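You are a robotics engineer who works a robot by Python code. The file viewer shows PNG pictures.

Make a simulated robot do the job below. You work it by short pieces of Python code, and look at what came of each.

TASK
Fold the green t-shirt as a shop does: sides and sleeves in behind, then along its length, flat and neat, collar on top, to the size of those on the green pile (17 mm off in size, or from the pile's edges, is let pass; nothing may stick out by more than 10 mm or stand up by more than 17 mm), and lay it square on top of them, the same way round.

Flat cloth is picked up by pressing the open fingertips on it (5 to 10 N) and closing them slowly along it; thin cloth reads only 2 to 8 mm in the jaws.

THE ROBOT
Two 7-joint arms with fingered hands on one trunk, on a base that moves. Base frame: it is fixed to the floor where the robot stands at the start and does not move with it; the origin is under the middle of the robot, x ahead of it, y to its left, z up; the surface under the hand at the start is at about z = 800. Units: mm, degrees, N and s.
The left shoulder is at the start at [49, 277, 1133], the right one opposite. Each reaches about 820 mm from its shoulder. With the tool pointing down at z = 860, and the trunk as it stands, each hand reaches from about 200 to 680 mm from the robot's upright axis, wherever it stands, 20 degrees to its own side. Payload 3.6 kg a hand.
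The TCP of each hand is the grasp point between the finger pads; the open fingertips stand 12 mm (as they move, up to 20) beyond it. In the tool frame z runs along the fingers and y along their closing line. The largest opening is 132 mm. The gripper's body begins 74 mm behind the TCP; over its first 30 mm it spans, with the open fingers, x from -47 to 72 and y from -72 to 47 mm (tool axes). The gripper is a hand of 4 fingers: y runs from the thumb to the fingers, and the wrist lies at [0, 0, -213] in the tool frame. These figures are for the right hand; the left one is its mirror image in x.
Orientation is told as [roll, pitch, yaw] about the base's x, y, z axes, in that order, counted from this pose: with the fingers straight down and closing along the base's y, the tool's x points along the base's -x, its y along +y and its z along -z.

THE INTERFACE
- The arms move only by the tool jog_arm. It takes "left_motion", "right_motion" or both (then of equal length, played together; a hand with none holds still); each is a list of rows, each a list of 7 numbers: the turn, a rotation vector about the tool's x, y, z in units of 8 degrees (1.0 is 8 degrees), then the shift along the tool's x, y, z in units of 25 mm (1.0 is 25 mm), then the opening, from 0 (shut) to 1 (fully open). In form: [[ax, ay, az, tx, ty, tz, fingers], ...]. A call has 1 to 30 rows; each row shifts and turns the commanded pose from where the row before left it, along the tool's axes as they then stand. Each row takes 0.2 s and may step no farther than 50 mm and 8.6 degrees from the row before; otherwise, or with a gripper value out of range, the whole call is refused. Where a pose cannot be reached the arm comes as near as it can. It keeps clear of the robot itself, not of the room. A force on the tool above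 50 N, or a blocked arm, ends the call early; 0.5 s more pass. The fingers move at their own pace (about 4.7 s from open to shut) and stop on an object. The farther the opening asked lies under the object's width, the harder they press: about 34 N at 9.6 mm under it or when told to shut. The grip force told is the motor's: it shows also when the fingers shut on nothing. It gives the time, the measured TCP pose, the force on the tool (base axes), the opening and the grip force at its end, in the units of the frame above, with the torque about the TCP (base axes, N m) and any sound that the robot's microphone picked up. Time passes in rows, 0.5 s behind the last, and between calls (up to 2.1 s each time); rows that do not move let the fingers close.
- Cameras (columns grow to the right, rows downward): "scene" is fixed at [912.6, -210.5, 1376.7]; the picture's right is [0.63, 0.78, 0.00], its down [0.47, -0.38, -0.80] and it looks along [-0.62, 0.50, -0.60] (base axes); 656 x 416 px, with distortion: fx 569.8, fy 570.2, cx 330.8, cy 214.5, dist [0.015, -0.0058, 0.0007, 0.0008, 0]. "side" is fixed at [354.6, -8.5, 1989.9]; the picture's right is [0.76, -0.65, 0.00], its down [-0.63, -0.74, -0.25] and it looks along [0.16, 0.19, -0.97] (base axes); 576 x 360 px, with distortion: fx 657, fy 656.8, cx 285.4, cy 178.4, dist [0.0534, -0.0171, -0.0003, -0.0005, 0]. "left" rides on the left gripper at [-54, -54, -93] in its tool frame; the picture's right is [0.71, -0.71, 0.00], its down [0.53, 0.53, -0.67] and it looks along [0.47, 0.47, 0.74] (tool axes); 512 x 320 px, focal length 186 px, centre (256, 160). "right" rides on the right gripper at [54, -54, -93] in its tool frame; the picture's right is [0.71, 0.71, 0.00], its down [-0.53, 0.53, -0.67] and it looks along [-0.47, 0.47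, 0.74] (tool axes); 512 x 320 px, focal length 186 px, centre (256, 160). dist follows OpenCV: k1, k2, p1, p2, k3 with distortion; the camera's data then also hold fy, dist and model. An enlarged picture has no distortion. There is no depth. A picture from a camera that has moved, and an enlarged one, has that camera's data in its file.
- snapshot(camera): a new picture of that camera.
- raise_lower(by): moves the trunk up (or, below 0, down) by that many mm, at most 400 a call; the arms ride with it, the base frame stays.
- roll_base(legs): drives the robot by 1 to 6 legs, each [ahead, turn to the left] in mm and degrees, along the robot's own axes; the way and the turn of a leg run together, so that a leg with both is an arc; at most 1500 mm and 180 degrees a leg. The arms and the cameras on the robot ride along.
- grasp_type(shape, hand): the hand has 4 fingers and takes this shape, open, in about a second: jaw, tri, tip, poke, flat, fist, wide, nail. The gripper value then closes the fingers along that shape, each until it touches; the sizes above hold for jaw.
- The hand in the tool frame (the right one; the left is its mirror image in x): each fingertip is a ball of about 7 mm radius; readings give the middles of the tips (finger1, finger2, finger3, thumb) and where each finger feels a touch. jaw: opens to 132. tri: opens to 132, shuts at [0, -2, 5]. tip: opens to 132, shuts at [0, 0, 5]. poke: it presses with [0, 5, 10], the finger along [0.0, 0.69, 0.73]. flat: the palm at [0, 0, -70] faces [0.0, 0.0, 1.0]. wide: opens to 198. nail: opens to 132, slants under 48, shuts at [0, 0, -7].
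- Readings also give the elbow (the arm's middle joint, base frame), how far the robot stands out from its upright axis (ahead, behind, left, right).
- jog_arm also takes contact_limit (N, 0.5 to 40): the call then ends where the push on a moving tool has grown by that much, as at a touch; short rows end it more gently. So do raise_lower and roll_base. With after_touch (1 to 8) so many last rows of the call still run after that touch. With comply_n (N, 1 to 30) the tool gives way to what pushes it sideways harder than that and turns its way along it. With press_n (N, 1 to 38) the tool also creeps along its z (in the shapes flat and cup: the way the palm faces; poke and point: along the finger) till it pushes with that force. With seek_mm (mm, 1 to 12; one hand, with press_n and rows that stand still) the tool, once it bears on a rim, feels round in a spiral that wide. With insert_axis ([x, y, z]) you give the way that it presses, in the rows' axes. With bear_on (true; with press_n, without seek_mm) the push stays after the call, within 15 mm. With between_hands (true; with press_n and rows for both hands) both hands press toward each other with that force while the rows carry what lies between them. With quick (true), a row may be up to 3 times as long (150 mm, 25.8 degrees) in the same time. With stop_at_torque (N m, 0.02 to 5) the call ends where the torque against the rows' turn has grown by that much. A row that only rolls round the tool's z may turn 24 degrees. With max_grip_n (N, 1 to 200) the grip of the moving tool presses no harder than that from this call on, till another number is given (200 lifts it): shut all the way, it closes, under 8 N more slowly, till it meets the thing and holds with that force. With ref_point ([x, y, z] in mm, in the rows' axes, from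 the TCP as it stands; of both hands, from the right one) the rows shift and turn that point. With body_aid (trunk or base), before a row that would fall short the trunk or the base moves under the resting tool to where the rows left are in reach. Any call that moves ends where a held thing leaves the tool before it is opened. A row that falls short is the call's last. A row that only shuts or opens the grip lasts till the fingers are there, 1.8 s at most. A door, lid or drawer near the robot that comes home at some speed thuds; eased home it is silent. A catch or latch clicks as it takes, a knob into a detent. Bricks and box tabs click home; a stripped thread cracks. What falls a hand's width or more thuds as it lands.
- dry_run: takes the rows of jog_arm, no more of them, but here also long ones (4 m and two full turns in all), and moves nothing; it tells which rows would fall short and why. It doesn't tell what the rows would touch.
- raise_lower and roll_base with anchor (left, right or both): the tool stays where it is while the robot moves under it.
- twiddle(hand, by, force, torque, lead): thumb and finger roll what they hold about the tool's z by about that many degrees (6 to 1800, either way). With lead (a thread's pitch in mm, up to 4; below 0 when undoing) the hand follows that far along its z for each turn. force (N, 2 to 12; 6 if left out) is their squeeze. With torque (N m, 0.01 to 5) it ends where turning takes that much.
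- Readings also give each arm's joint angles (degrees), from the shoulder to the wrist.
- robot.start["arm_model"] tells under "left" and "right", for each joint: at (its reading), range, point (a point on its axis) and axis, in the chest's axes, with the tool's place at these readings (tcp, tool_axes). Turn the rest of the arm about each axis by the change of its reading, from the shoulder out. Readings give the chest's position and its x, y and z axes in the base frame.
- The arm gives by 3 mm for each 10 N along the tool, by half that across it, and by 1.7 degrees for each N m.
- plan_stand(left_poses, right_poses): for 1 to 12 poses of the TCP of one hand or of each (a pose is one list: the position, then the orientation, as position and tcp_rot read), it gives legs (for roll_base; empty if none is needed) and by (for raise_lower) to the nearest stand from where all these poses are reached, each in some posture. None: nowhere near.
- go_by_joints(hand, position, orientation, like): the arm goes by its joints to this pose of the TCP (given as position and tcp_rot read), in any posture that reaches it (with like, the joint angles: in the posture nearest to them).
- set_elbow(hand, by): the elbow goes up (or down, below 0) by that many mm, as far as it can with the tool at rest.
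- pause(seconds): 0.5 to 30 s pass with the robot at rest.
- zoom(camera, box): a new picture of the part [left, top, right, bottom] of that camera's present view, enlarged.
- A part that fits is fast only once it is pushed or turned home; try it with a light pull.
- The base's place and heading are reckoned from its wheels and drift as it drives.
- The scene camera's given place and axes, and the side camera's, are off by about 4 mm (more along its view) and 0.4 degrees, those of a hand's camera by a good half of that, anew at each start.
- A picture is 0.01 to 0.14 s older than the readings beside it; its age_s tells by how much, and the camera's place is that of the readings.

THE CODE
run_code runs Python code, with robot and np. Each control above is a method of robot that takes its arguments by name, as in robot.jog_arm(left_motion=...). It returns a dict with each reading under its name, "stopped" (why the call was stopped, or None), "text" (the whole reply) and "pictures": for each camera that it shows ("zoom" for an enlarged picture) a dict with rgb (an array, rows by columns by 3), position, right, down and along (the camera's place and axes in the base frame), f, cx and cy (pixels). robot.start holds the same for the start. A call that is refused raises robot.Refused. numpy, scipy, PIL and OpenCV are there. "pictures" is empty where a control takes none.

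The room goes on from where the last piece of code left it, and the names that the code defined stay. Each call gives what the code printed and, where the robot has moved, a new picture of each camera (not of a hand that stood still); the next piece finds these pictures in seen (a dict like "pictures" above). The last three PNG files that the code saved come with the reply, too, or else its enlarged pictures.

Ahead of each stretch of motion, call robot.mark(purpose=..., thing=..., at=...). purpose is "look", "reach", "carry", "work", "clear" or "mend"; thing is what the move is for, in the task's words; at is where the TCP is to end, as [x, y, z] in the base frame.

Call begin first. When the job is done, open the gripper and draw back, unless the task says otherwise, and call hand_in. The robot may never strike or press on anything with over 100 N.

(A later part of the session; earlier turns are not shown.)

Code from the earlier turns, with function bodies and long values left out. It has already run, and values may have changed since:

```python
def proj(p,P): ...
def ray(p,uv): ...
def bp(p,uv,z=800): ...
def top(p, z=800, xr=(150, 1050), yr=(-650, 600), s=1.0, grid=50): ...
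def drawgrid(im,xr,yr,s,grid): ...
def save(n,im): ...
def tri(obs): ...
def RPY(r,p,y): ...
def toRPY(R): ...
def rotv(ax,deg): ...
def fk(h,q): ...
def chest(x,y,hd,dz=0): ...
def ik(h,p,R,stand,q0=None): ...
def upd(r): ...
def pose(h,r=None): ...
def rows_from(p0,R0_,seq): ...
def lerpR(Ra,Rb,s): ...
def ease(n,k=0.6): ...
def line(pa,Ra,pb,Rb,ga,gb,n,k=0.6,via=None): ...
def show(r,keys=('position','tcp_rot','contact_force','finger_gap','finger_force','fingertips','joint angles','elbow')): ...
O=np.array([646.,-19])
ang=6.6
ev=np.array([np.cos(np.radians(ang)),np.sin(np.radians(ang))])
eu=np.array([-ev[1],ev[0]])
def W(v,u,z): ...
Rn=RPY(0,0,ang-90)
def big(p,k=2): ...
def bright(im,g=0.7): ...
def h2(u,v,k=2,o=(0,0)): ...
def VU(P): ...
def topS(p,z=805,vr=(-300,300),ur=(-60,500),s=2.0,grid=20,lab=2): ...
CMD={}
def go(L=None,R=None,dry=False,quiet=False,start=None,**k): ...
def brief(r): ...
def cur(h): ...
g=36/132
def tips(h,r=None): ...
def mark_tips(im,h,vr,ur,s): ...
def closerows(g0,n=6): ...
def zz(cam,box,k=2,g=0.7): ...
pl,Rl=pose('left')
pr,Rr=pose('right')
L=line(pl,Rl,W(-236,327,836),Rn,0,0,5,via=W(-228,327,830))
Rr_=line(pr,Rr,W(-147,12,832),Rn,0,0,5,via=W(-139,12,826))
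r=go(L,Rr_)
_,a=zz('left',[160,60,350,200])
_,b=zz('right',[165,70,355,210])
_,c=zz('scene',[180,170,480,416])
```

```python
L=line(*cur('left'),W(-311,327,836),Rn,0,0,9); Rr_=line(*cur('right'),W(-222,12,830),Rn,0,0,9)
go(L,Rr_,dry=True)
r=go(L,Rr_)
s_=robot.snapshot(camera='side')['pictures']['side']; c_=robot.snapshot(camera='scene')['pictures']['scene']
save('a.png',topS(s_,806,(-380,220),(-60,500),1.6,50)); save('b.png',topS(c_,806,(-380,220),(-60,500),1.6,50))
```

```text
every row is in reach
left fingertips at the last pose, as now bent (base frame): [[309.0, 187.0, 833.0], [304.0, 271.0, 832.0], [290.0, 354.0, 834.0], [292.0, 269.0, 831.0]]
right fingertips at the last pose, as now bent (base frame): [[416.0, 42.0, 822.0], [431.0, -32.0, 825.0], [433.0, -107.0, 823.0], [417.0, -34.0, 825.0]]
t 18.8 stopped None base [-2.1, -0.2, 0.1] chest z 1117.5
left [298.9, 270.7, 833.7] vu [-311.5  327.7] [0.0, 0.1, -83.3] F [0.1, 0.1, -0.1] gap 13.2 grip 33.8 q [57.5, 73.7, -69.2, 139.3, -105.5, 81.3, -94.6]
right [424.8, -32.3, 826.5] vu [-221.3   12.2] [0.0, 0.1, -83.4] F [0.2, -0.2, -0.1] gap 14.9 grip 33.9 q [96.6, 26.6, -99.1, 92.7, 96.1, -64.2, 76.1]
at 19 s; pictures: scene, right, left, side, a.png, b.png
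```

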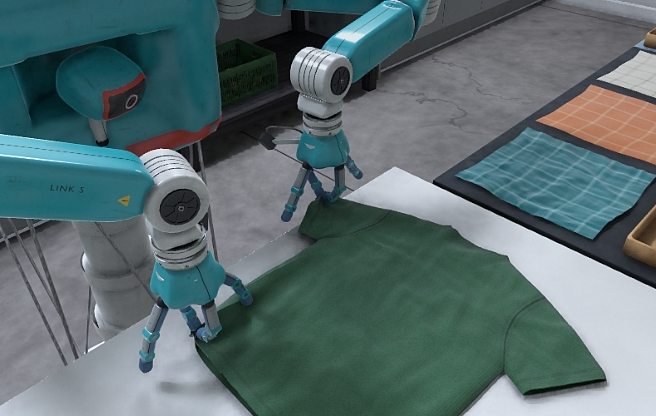

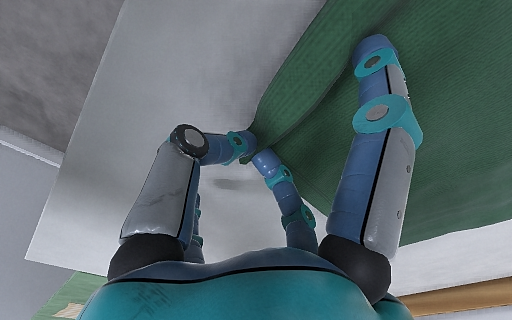

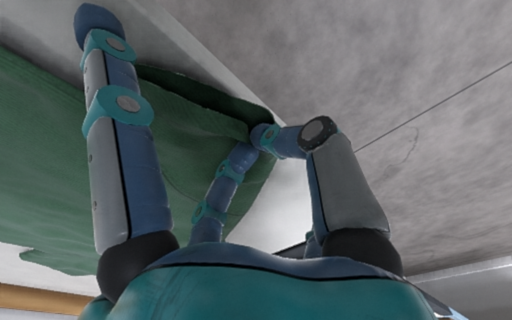

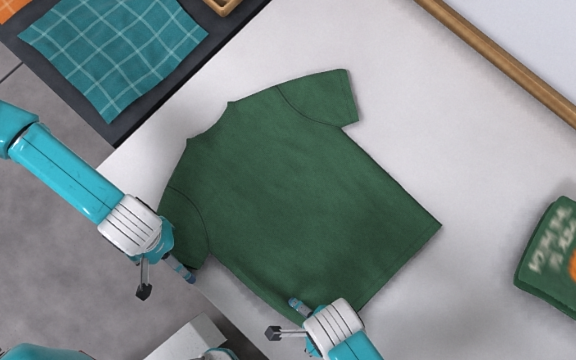

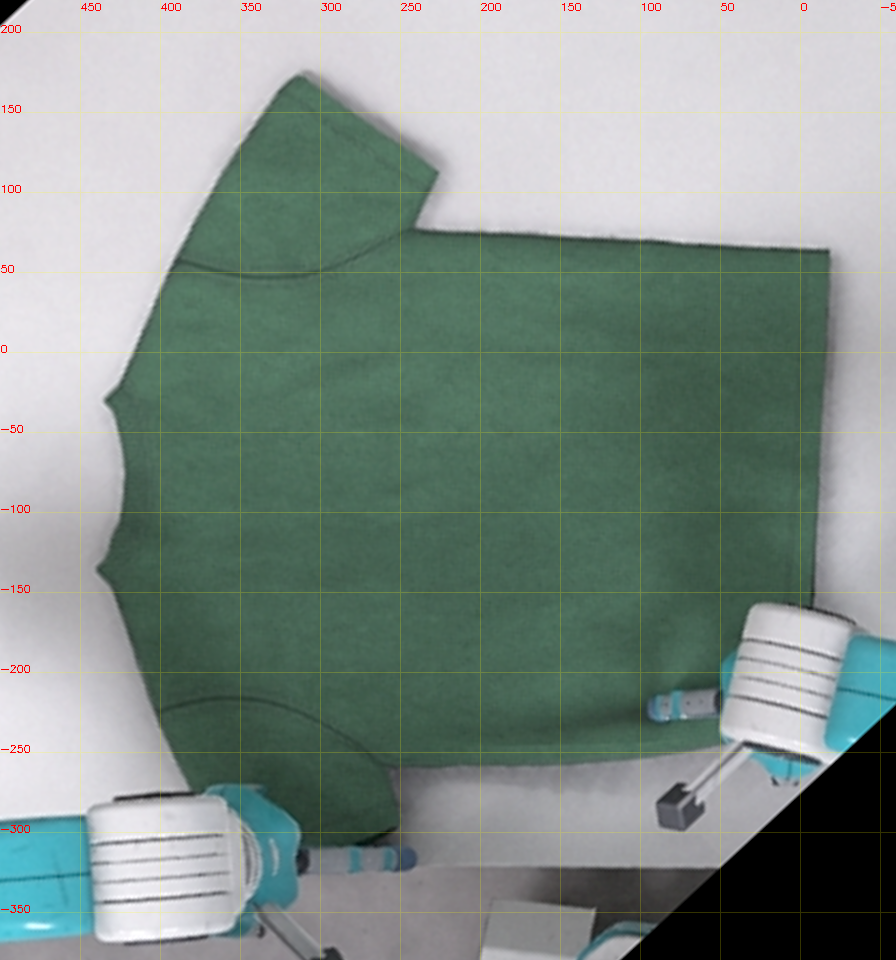

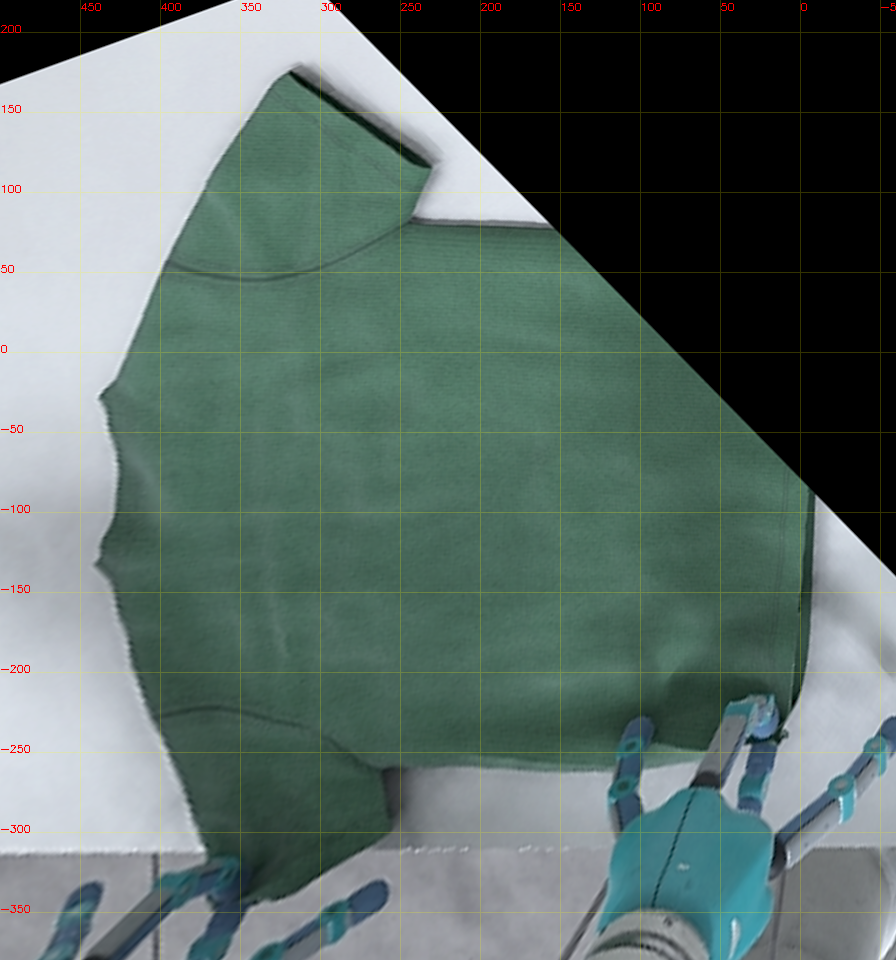

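```python
def setframe(o,a):
    global O,ang,ev,eu
    O=np.array(o[:2],float); ang=a; ev=np.array([np.cos(np.radians(a)),np.sin(np.radians(a))]); eu=np.array([-ev[1],ev[0]])
setframe(W(-103,-10,0),4.0); print(O)
def Rt(tilt,yaw=None):  # tilt>0: wrist toward +v
    return rotv(np.r_[eu,0],tilt)@RPY(0,0,(ang-90) if yaw is None else yaw)
n=18; L=[];Rr_=[]
pl,Rl=cur('left');pr,Rr=cur('right'); vl,ul=VU(pl)[0]; vr,ur=VU(pr)[0]; print(vl,ul,vr,ur)
for s in ease(n,0.5):
    a=np.radians(13+(163-13)*s)
    L.append((W(-95-132*np.cos(a),ul,809+120*np.sin(a)),lerpR(Rl,Rt(8),s),0))
    b=np.radians(38+(140-38)*s)
    Rr_.append((W(-95-32*np.cos(b),ur-2*s,803+44*np.sin(b)),lerpR(Rr,Rt(24),s),0))
robot.mark(purpose='work',thing='green t-shirt: fold near side and sleeve behind',at=L[-1][0].tolist())
d=go(L,Rr_,dry=True)
```

```text
[544.83197665 -40.77225416]
-223.1 327.2 -119.9 16.6
every row is in reach
left fingertips at the last pose, as now bent (base frame): [[559.0, 204.0, 841.0], [558.0, 288.0, 840.0], [547.0, 372.0, 841.0], [546.0, 287.0, 840.0]]
right fingertips at the last pose, as now bent (base frame): [[467.0, 44.0, 824.0], [480.0, -31.0, 824.0], [478.0, -106.0, 824.0], [467.0, -32.0, 830.0]]
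at 19 s; pictures: scene, side
```

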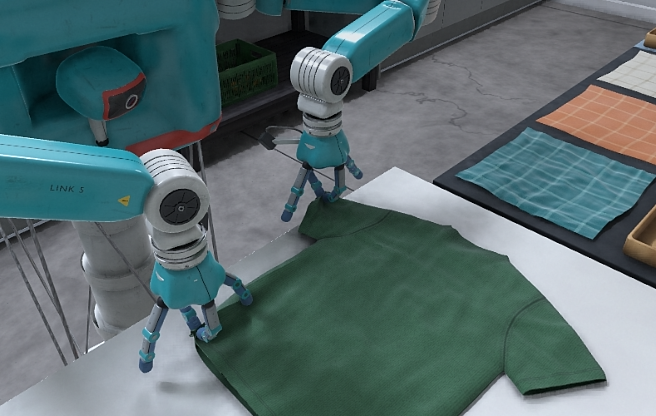

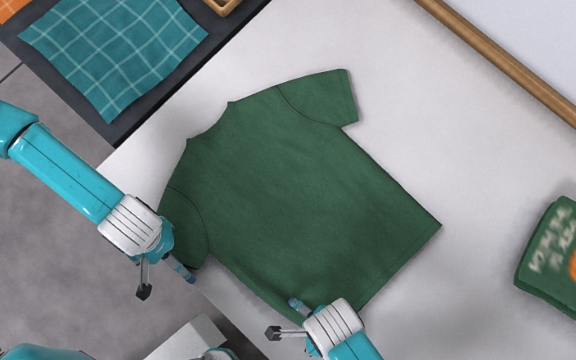

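```python
r=go(L,Rr_)
def look(vr=(-200,300),ur=(-60,500),z=808):
    s_=robot.snapshot(camera='side')['pictures']['side']
    save('a.png',topS(s_,z,vr,ur,1.8,50))
    return s_
s_=look()
_,b=zz('scene',[190,170,560,416]); save('b.png',b)
_,c=zz('right',[130,20,400,220]); save('c.png',c)
```

```text
t 23.1 stopped None base [-2.1, -0.2, 0.1] chest z 1117.8
left [553.0, 287.1, 841.3] vu [ 31.  326.5] [-8.0, -0.1, -85.8] F [-0.7, 0.3, -0.1] gap 13.2 grip 34.3 q [73.6, 45.9, -69.5, 64.5, -90.3, 89.7, -143.4]
right [473.8, -30.5, 827.7] vu [-70.1  15.2] [-24.2, -0.1, -85.7] F [0.0, -0.3, 0.0] gap 14.9 grip 34.2 q [89.6, 10.0, -92.6, 42.6, 117.7, -91.2, 42.0]
at 23 s; pictures: scene, right, left, side, a.png, b.png, c.png
```

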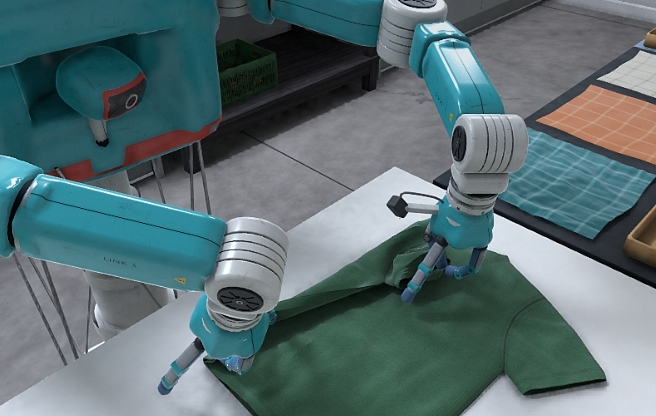

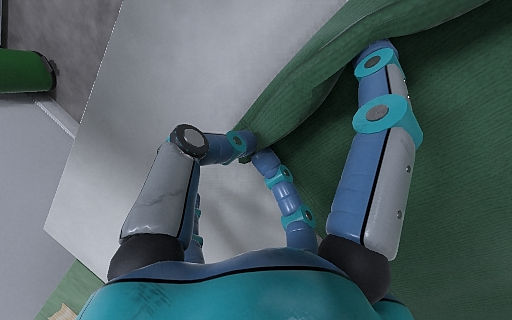

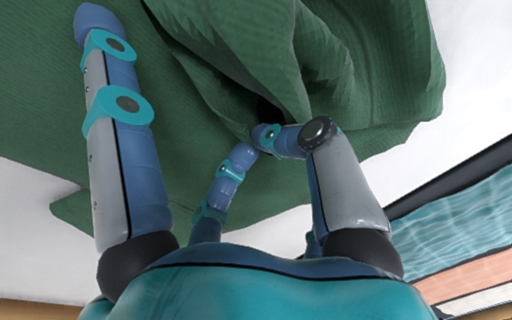

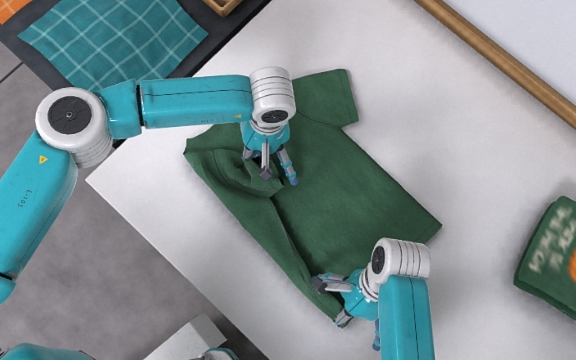

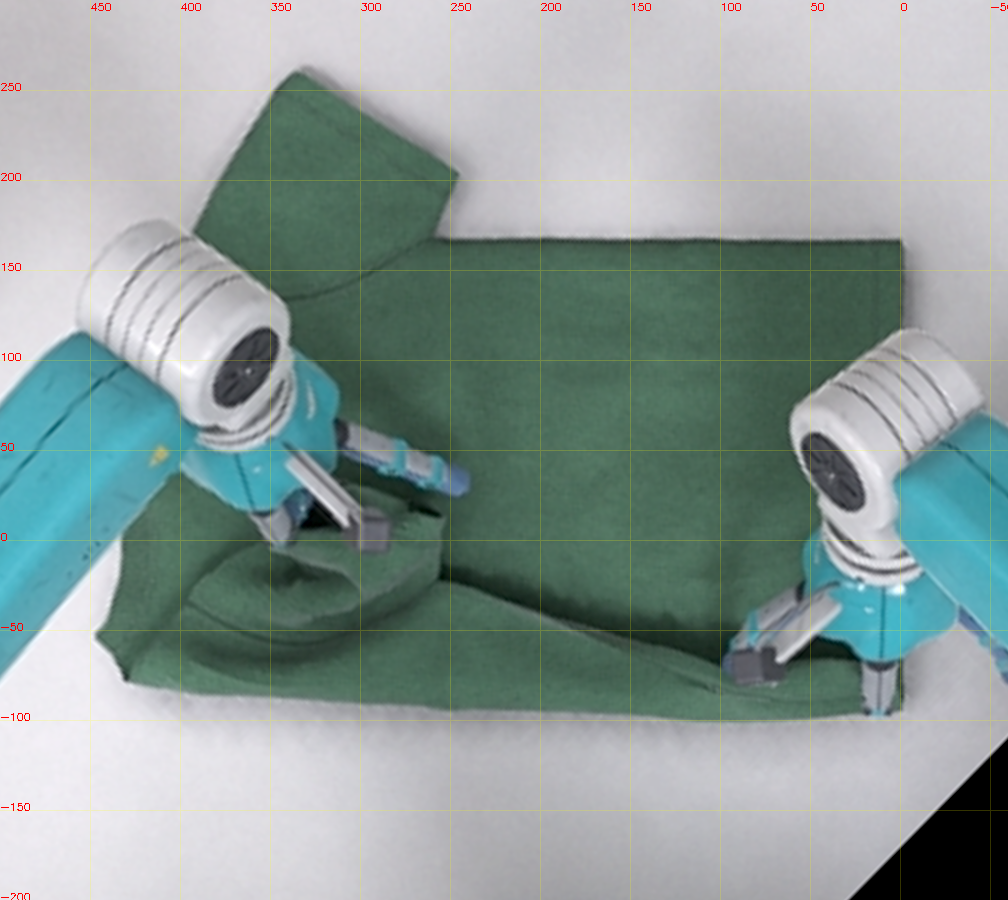

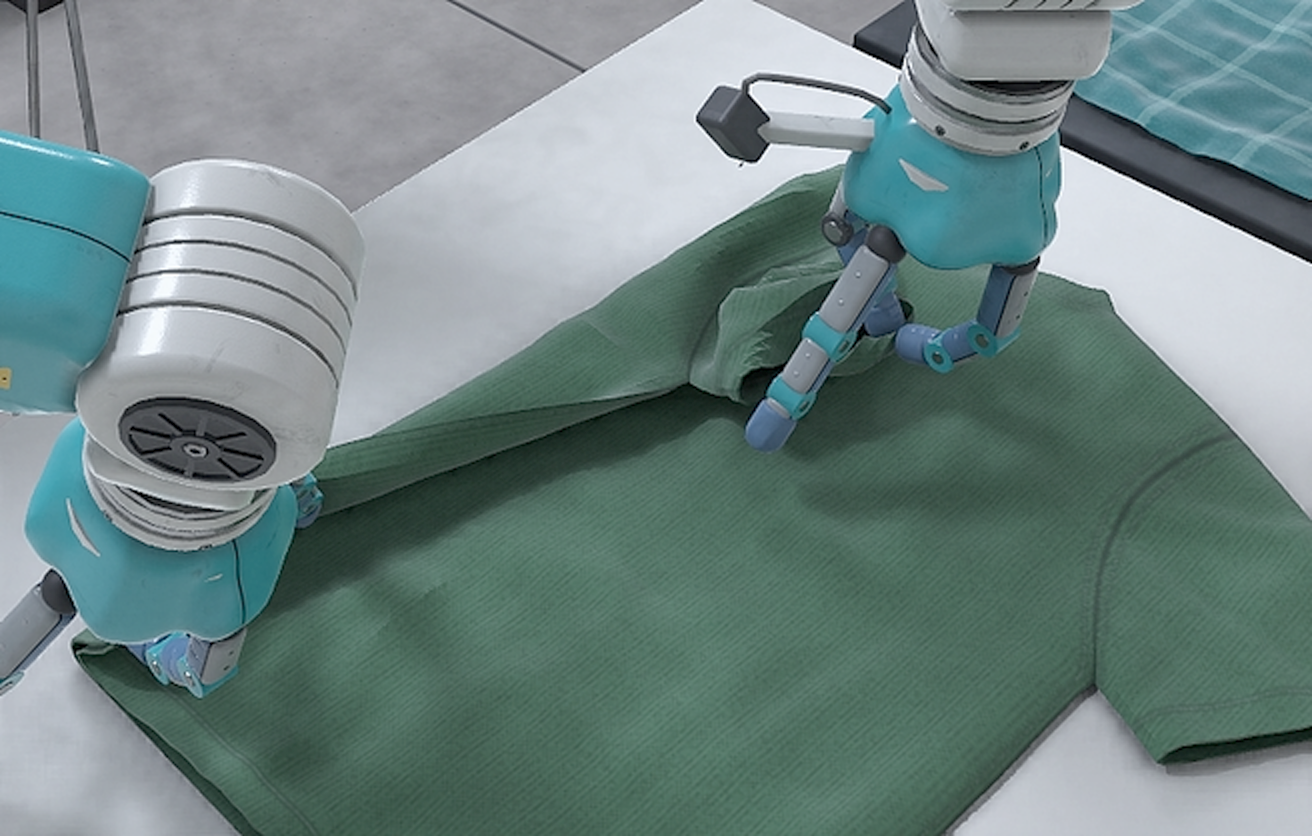

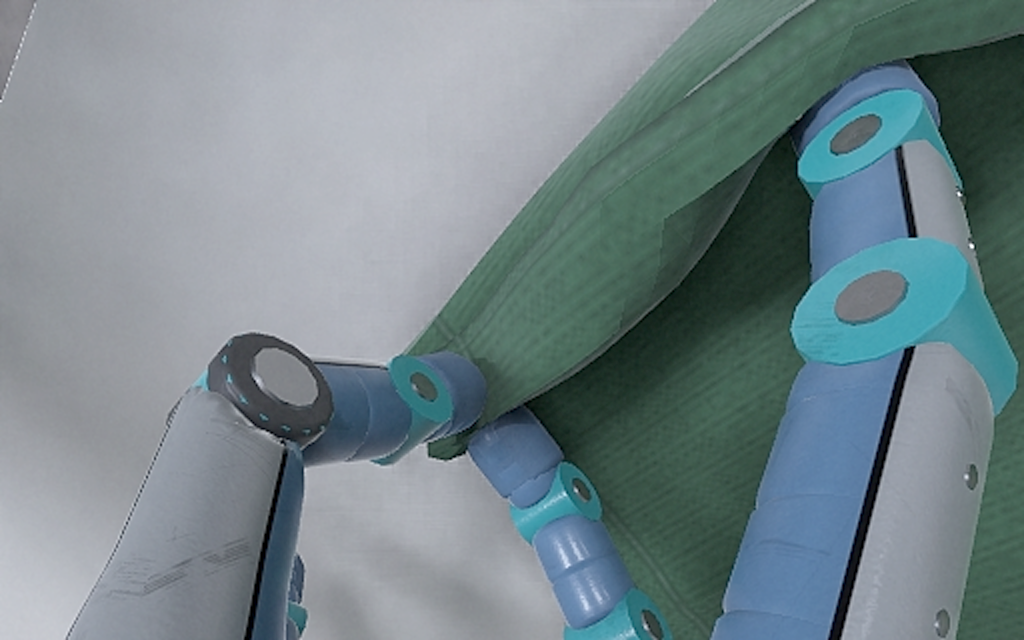

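```python
robot.mark(purpose='work',thing='green t-shirt: lay near side down',at=W(31,327,832).tolist())
L=line(*cur('left'),W(32,327,833),Rt(8),0,0,4); Rr_=line(*cur('right'),W(-56,15,826),Rt(20),0,0,4)
g1=22/132
L+=[(L[-1][0],L[-1][1],g1)]*3; Rr_+=[(Rr_[-1][0],Rr_[-1][1],g1)]*3
r=go(L,Rr_); print(r['left_fingertips'],r['right_fingertips'])
s_=look()
_,b=zz('scene',[190,170,560,416]); save('b.png',b)
```

```text
t 25.6 stopped None base [-2.1, -0.2, 0.1] chest z 1117.8
left [553.9, 287.5, 830.4] vu [ 31.9 326.8] [-7.9, -0.1, -85.7] F [0.0, 0.1, 0.0] gap 22.6 grip 0.1 q [72.9, 45.1, -69.9, 63.5, -90.8, 88.7, -143.9]
right [488.2, -29.6, 822.2] vu [-55.7  15.1] [-20.1, -0.1, -86.0] F [-0.1, -0.6, -0.1] gap 22.1 grip 0.1 q [89.7, 10.0, -92.9, 42.4, 115.4, -88.1, 42.1]
{'left_mean force': [-0.13, 0.15, 0.09], 'right_mean force': [-0.07, -0.52, 0.01]}
[[-96.0, 0.3, -8.9], [0.2, 18.0, 4.8], [96.1, -0.3, -8.9], [0.3, -18.1, 5.0]] [[93.1, -0.1, -6.2], [-0.3, 18.5, 6.4], [-91.5, 0.4, -6.1], [0.1, -18.4, 5.3]]
at 26 s; pictures: scene, right, left, side, a.png, b.png
```

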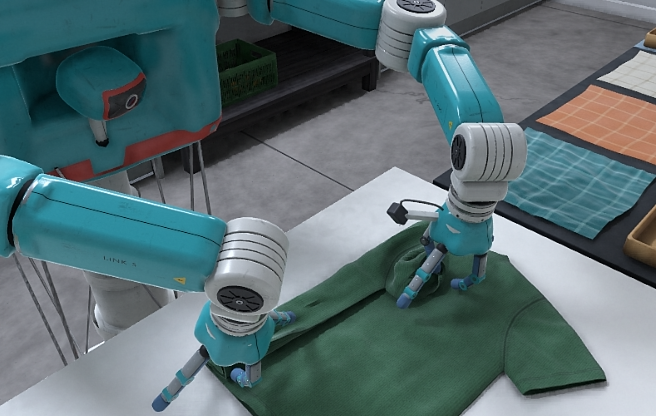

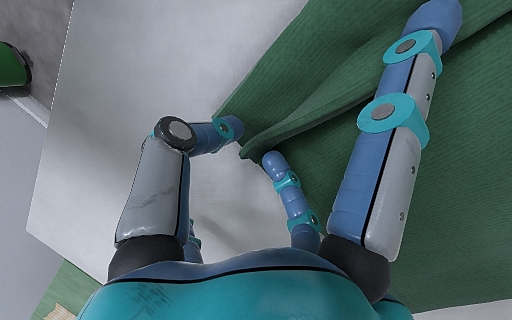

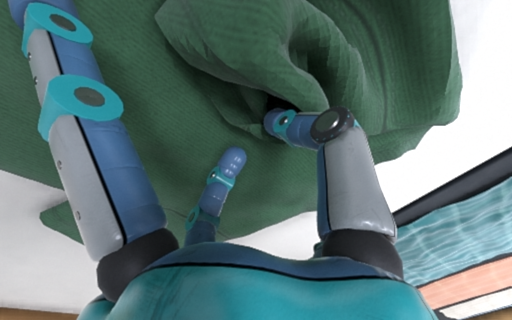

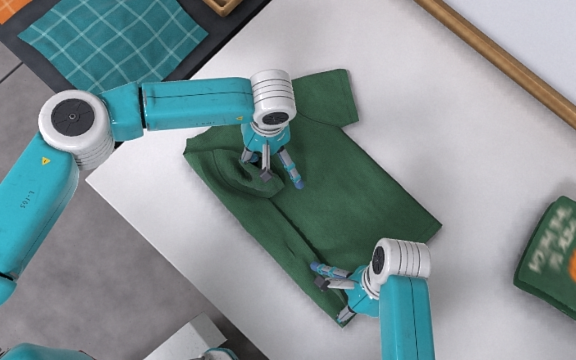

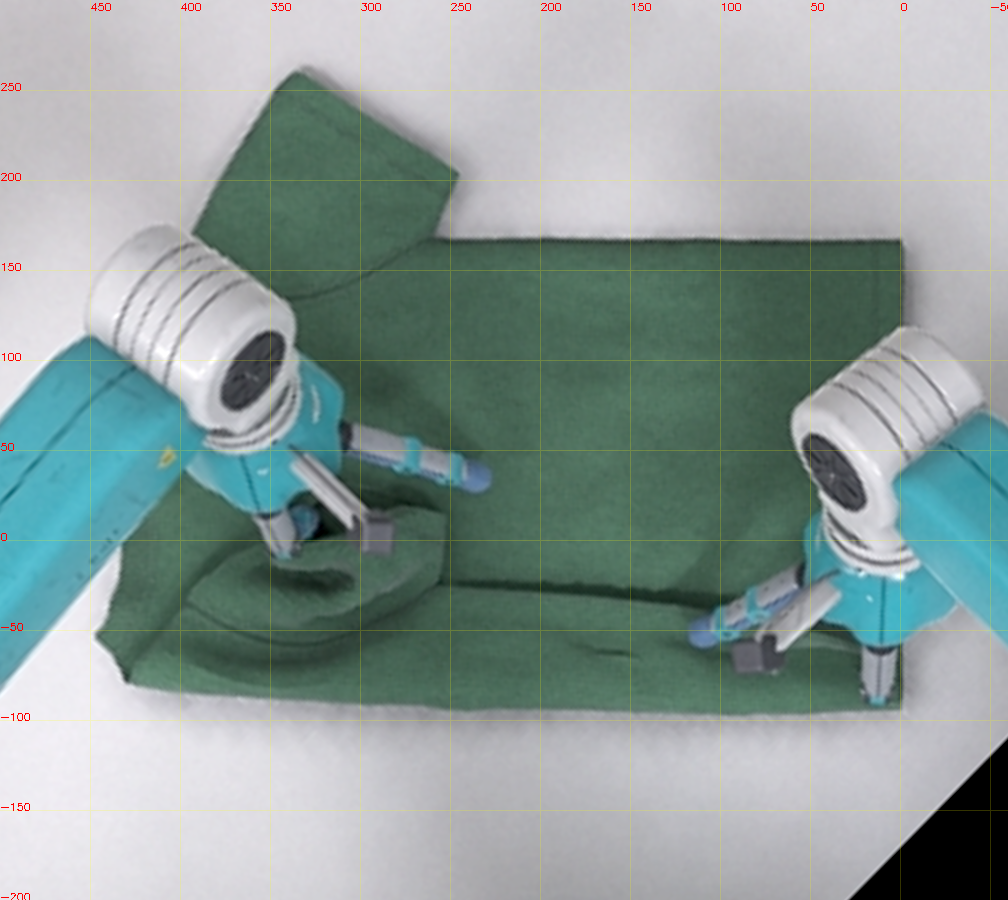

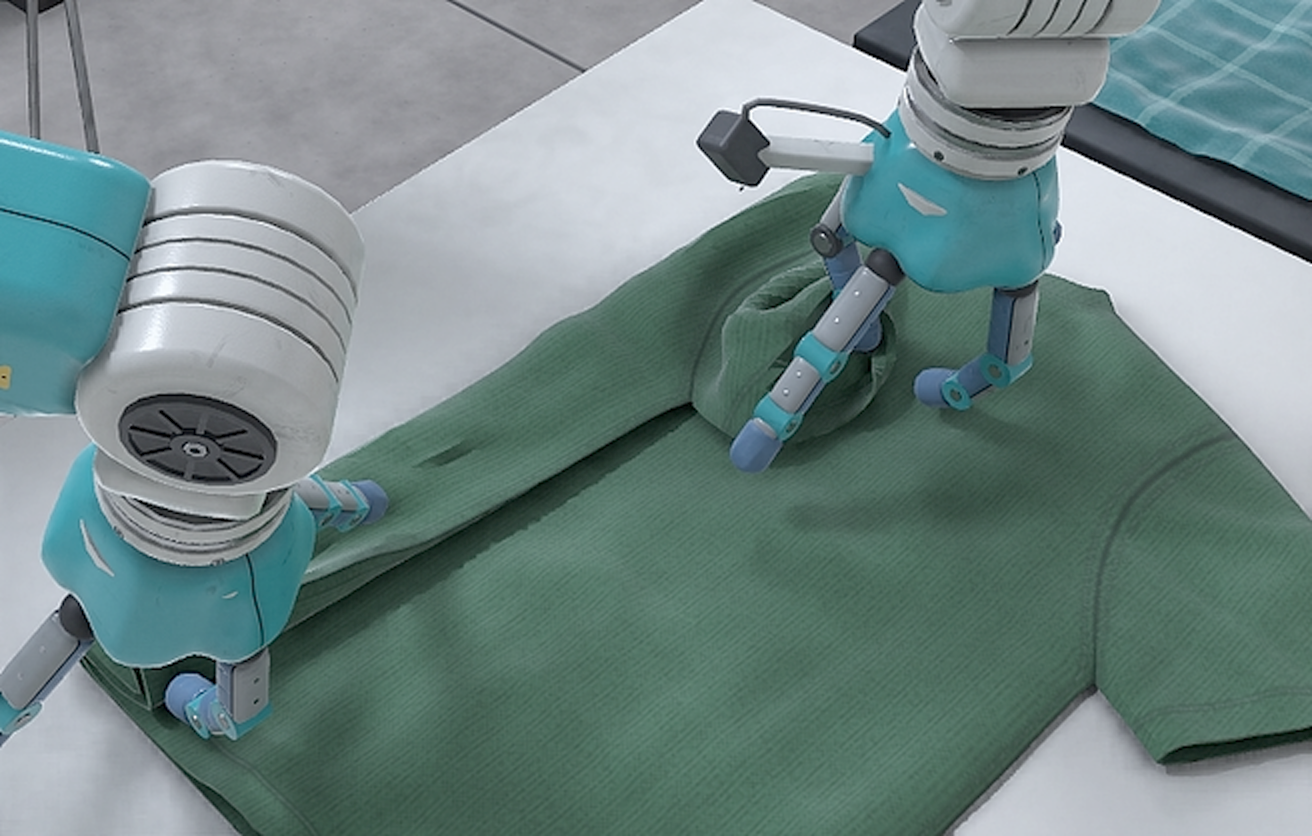

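```python
_,a=zz('left',[140,0,420,180]); _,b=zz('right',[190,60,360,190]); _,c=zz('side',[200,120,320,220])
save('a.png',a);save('b.png',b);save('c.png',c)
```

```text
at 26 s; pictures: a.png, b.png, c.png
```

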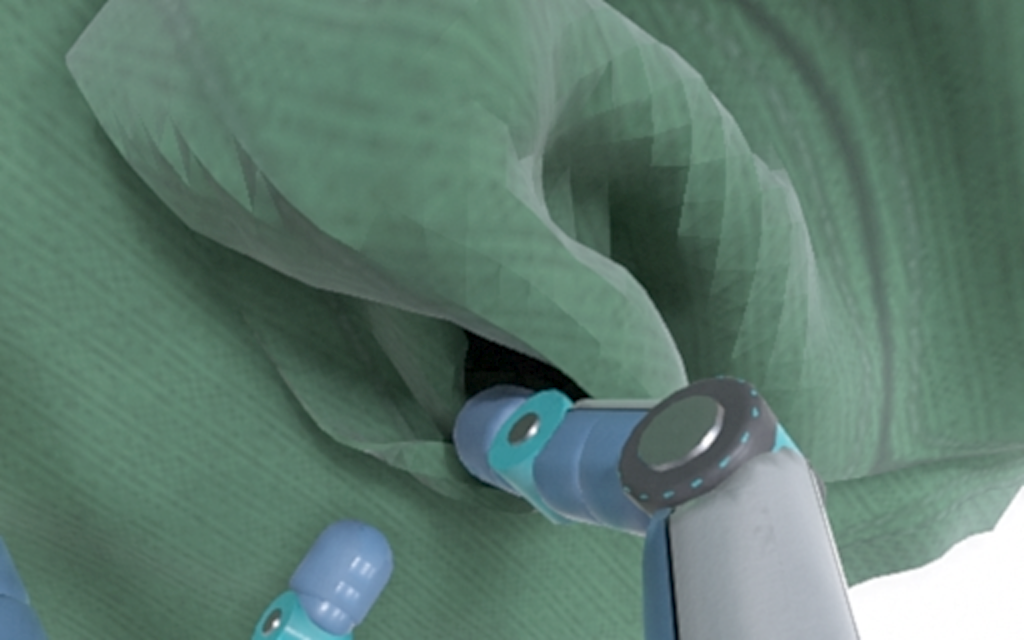

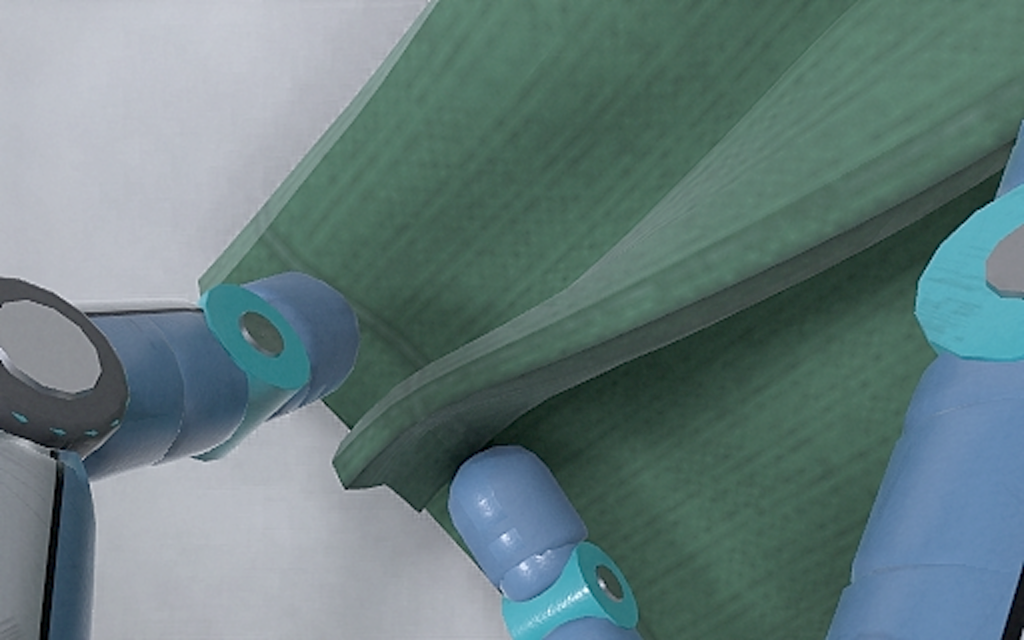

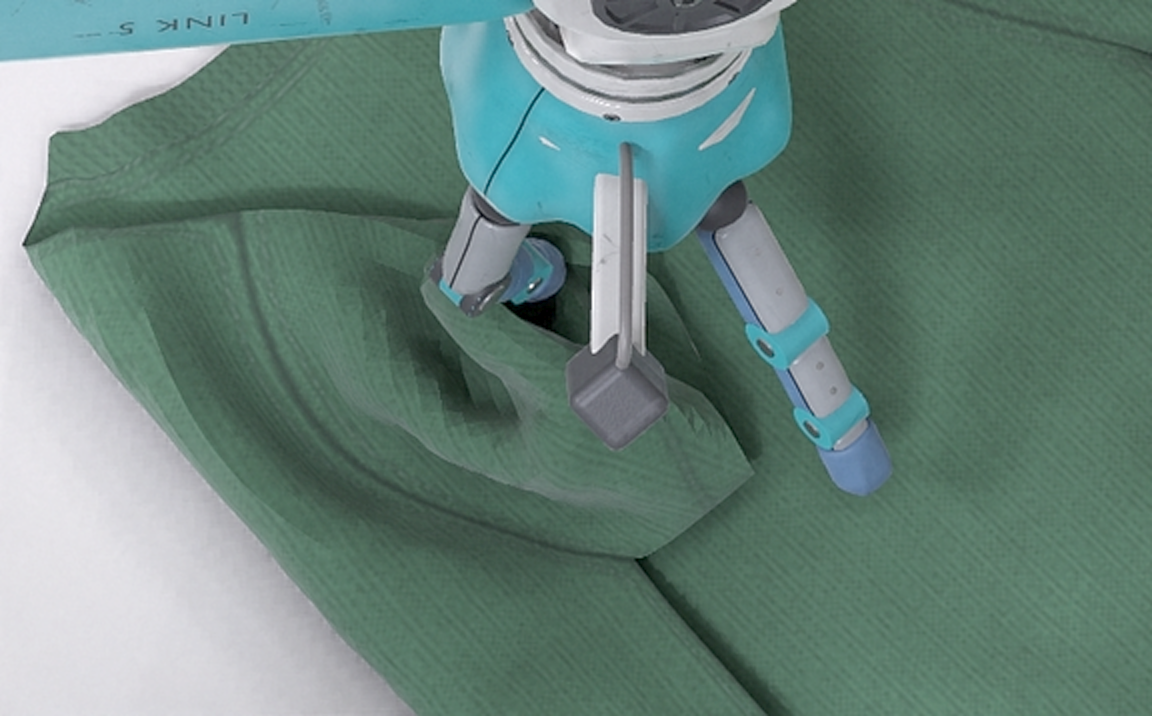

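```python
robot.mark(purpose='work',thing='green t-shirt: stroke near side flat',at=W(90,325,850).tolist())
L=line(*cur('left'),W(80,325,828),Rt(0),g1,g1,6,k=0.3); Rr_=line(*cur('right'),W(0,15,823),Rt(8),g1,g1,6,k=0.3)
L+=line(L[-1][0],L[-1][1],W(95,325,880),Rt(-6),g1,g,5,via=W(95,325,832),k=0.3); Rr_+=line(Rr_[-1][0],Rr_[-1][1],W(20,15,875),Rt(0),g1,g,5,via=W(18,15,827),k=0.3)
go(L,Rr_,dry=True)
r=go(L,Rr_)
s_=look()
_,b=zz('scene',[190,170,560,416]); save('b.png',b)
_,c=zz('side',[170,110,330,230]); save('c.png',c)
```

```text
every row is in reach
left fingertips at the last pose, as now bent (base frame): [[622.0, 194.0, 886.0], [635.0, 291.0, 874.0], [609.0, 386.0, 886.0], [599.0, 289.0, 870.0]]
right fingertips at the last pose, as now bent (base frame): [[558.0, 69.0, 877.0], [582.0, -23.0, 865.0], [571.0, -116.0, 878.0], [546.0, -26.0, 866.0]]
t 28.4 stopped None base [-2.1, -0.2, 0.1] chest z 1117.8
left [617.0, 290.4, 876.4] vu [ 95.1 325.3] [5.7, -0.1, -86.1] F [-0.1, 0.1, 0.4] gap 35.8 grip 0.0 q [77.8, 45.1, -69.3, 60.6, -96.3, 82.0, -145.3]
right [564.5, -24.2, 871.3] vu [20.8 15.2] [-0.4, 0.0, -85.9] F [0.0, -0.3, -0.3] gap 35.0 grip 0.0 q [97.1, 13.3, -95.5, 45.7, 109.1, -76.4, 44.4]
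at 28 s; pictures: scene, right, left, side, a.png, b.png, c.png
```

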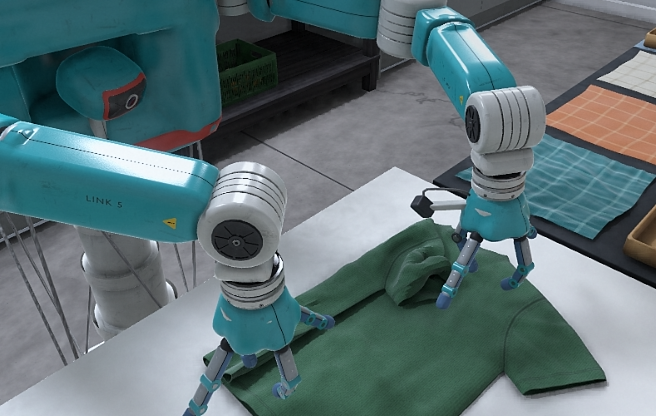

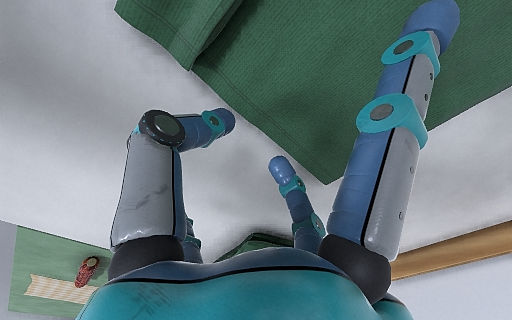

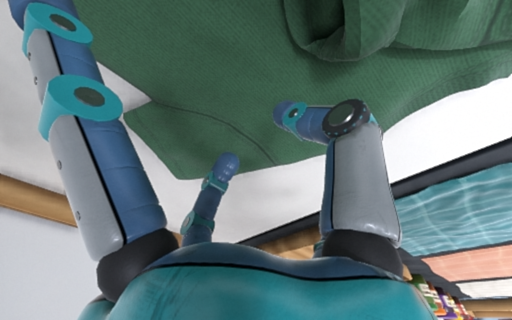

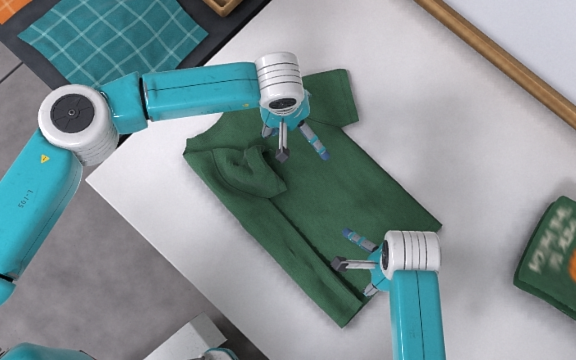

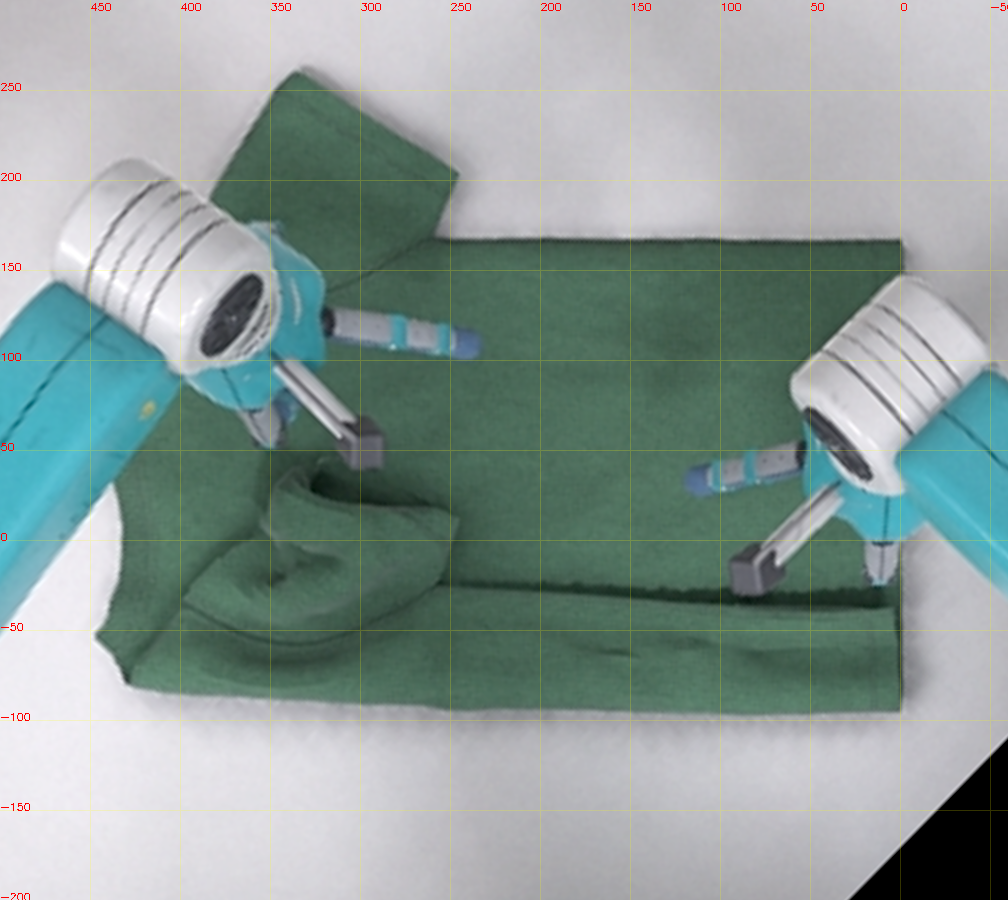

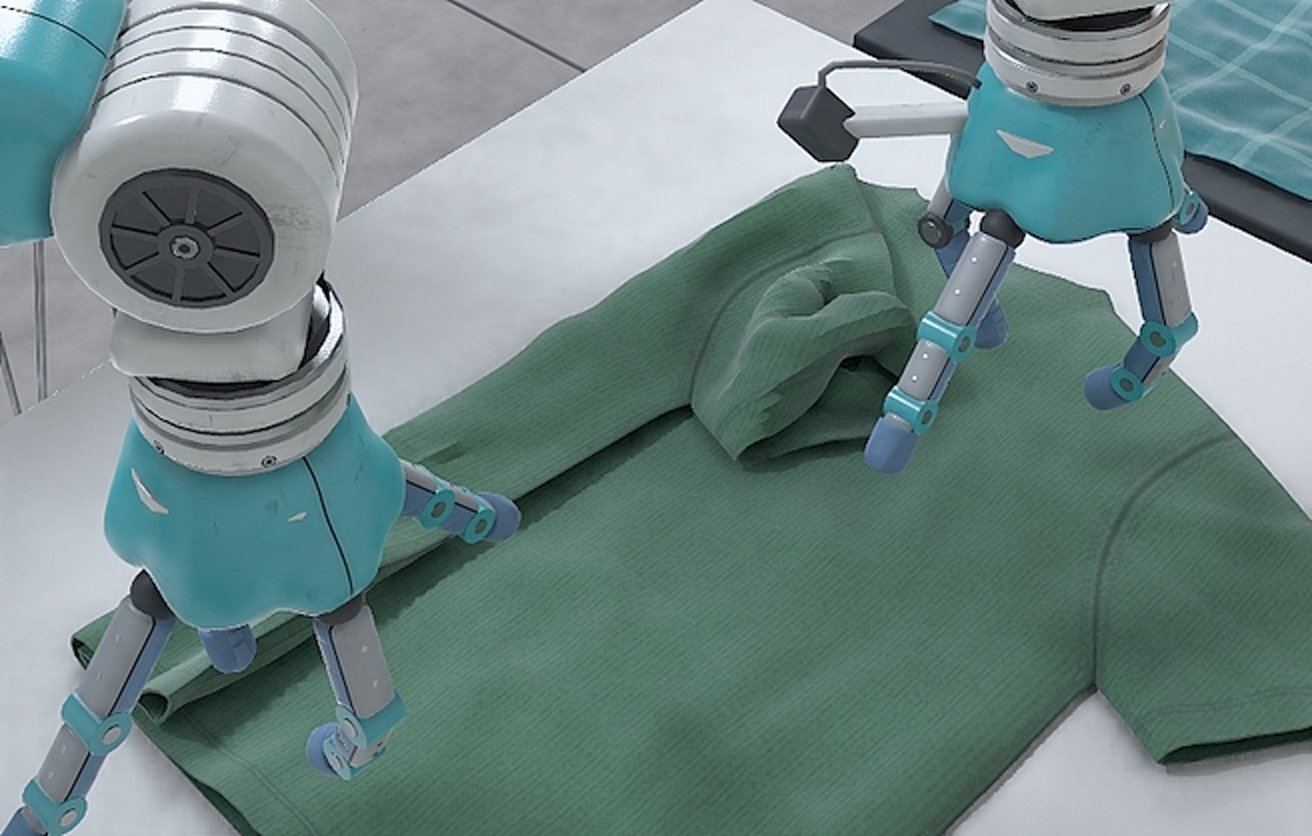

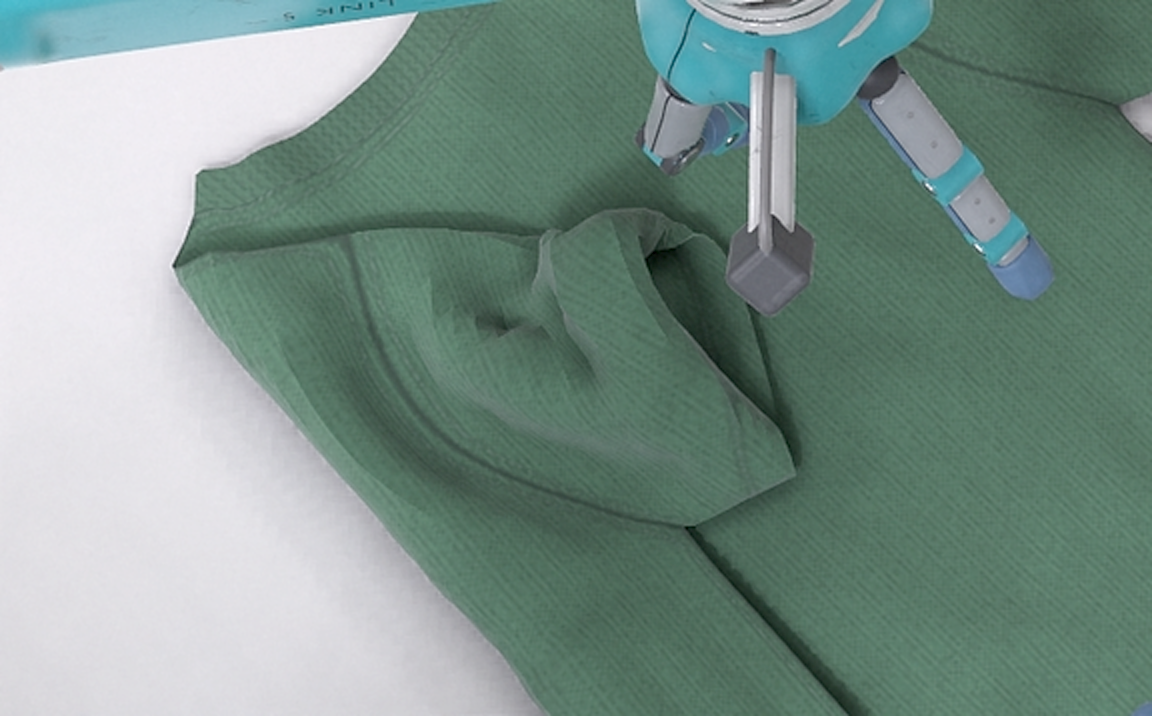

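```python
za,a=zz('left',[270,0,430,100]); zb,b=zz('scene',[375,225,485,315]); zc,c=zz('side',[215,130,305,205])
save('a.png',a);save('b.png',b);save('c.png',c)
```

```text
at 28 s; pictures: a.png, b.png, c.png
```

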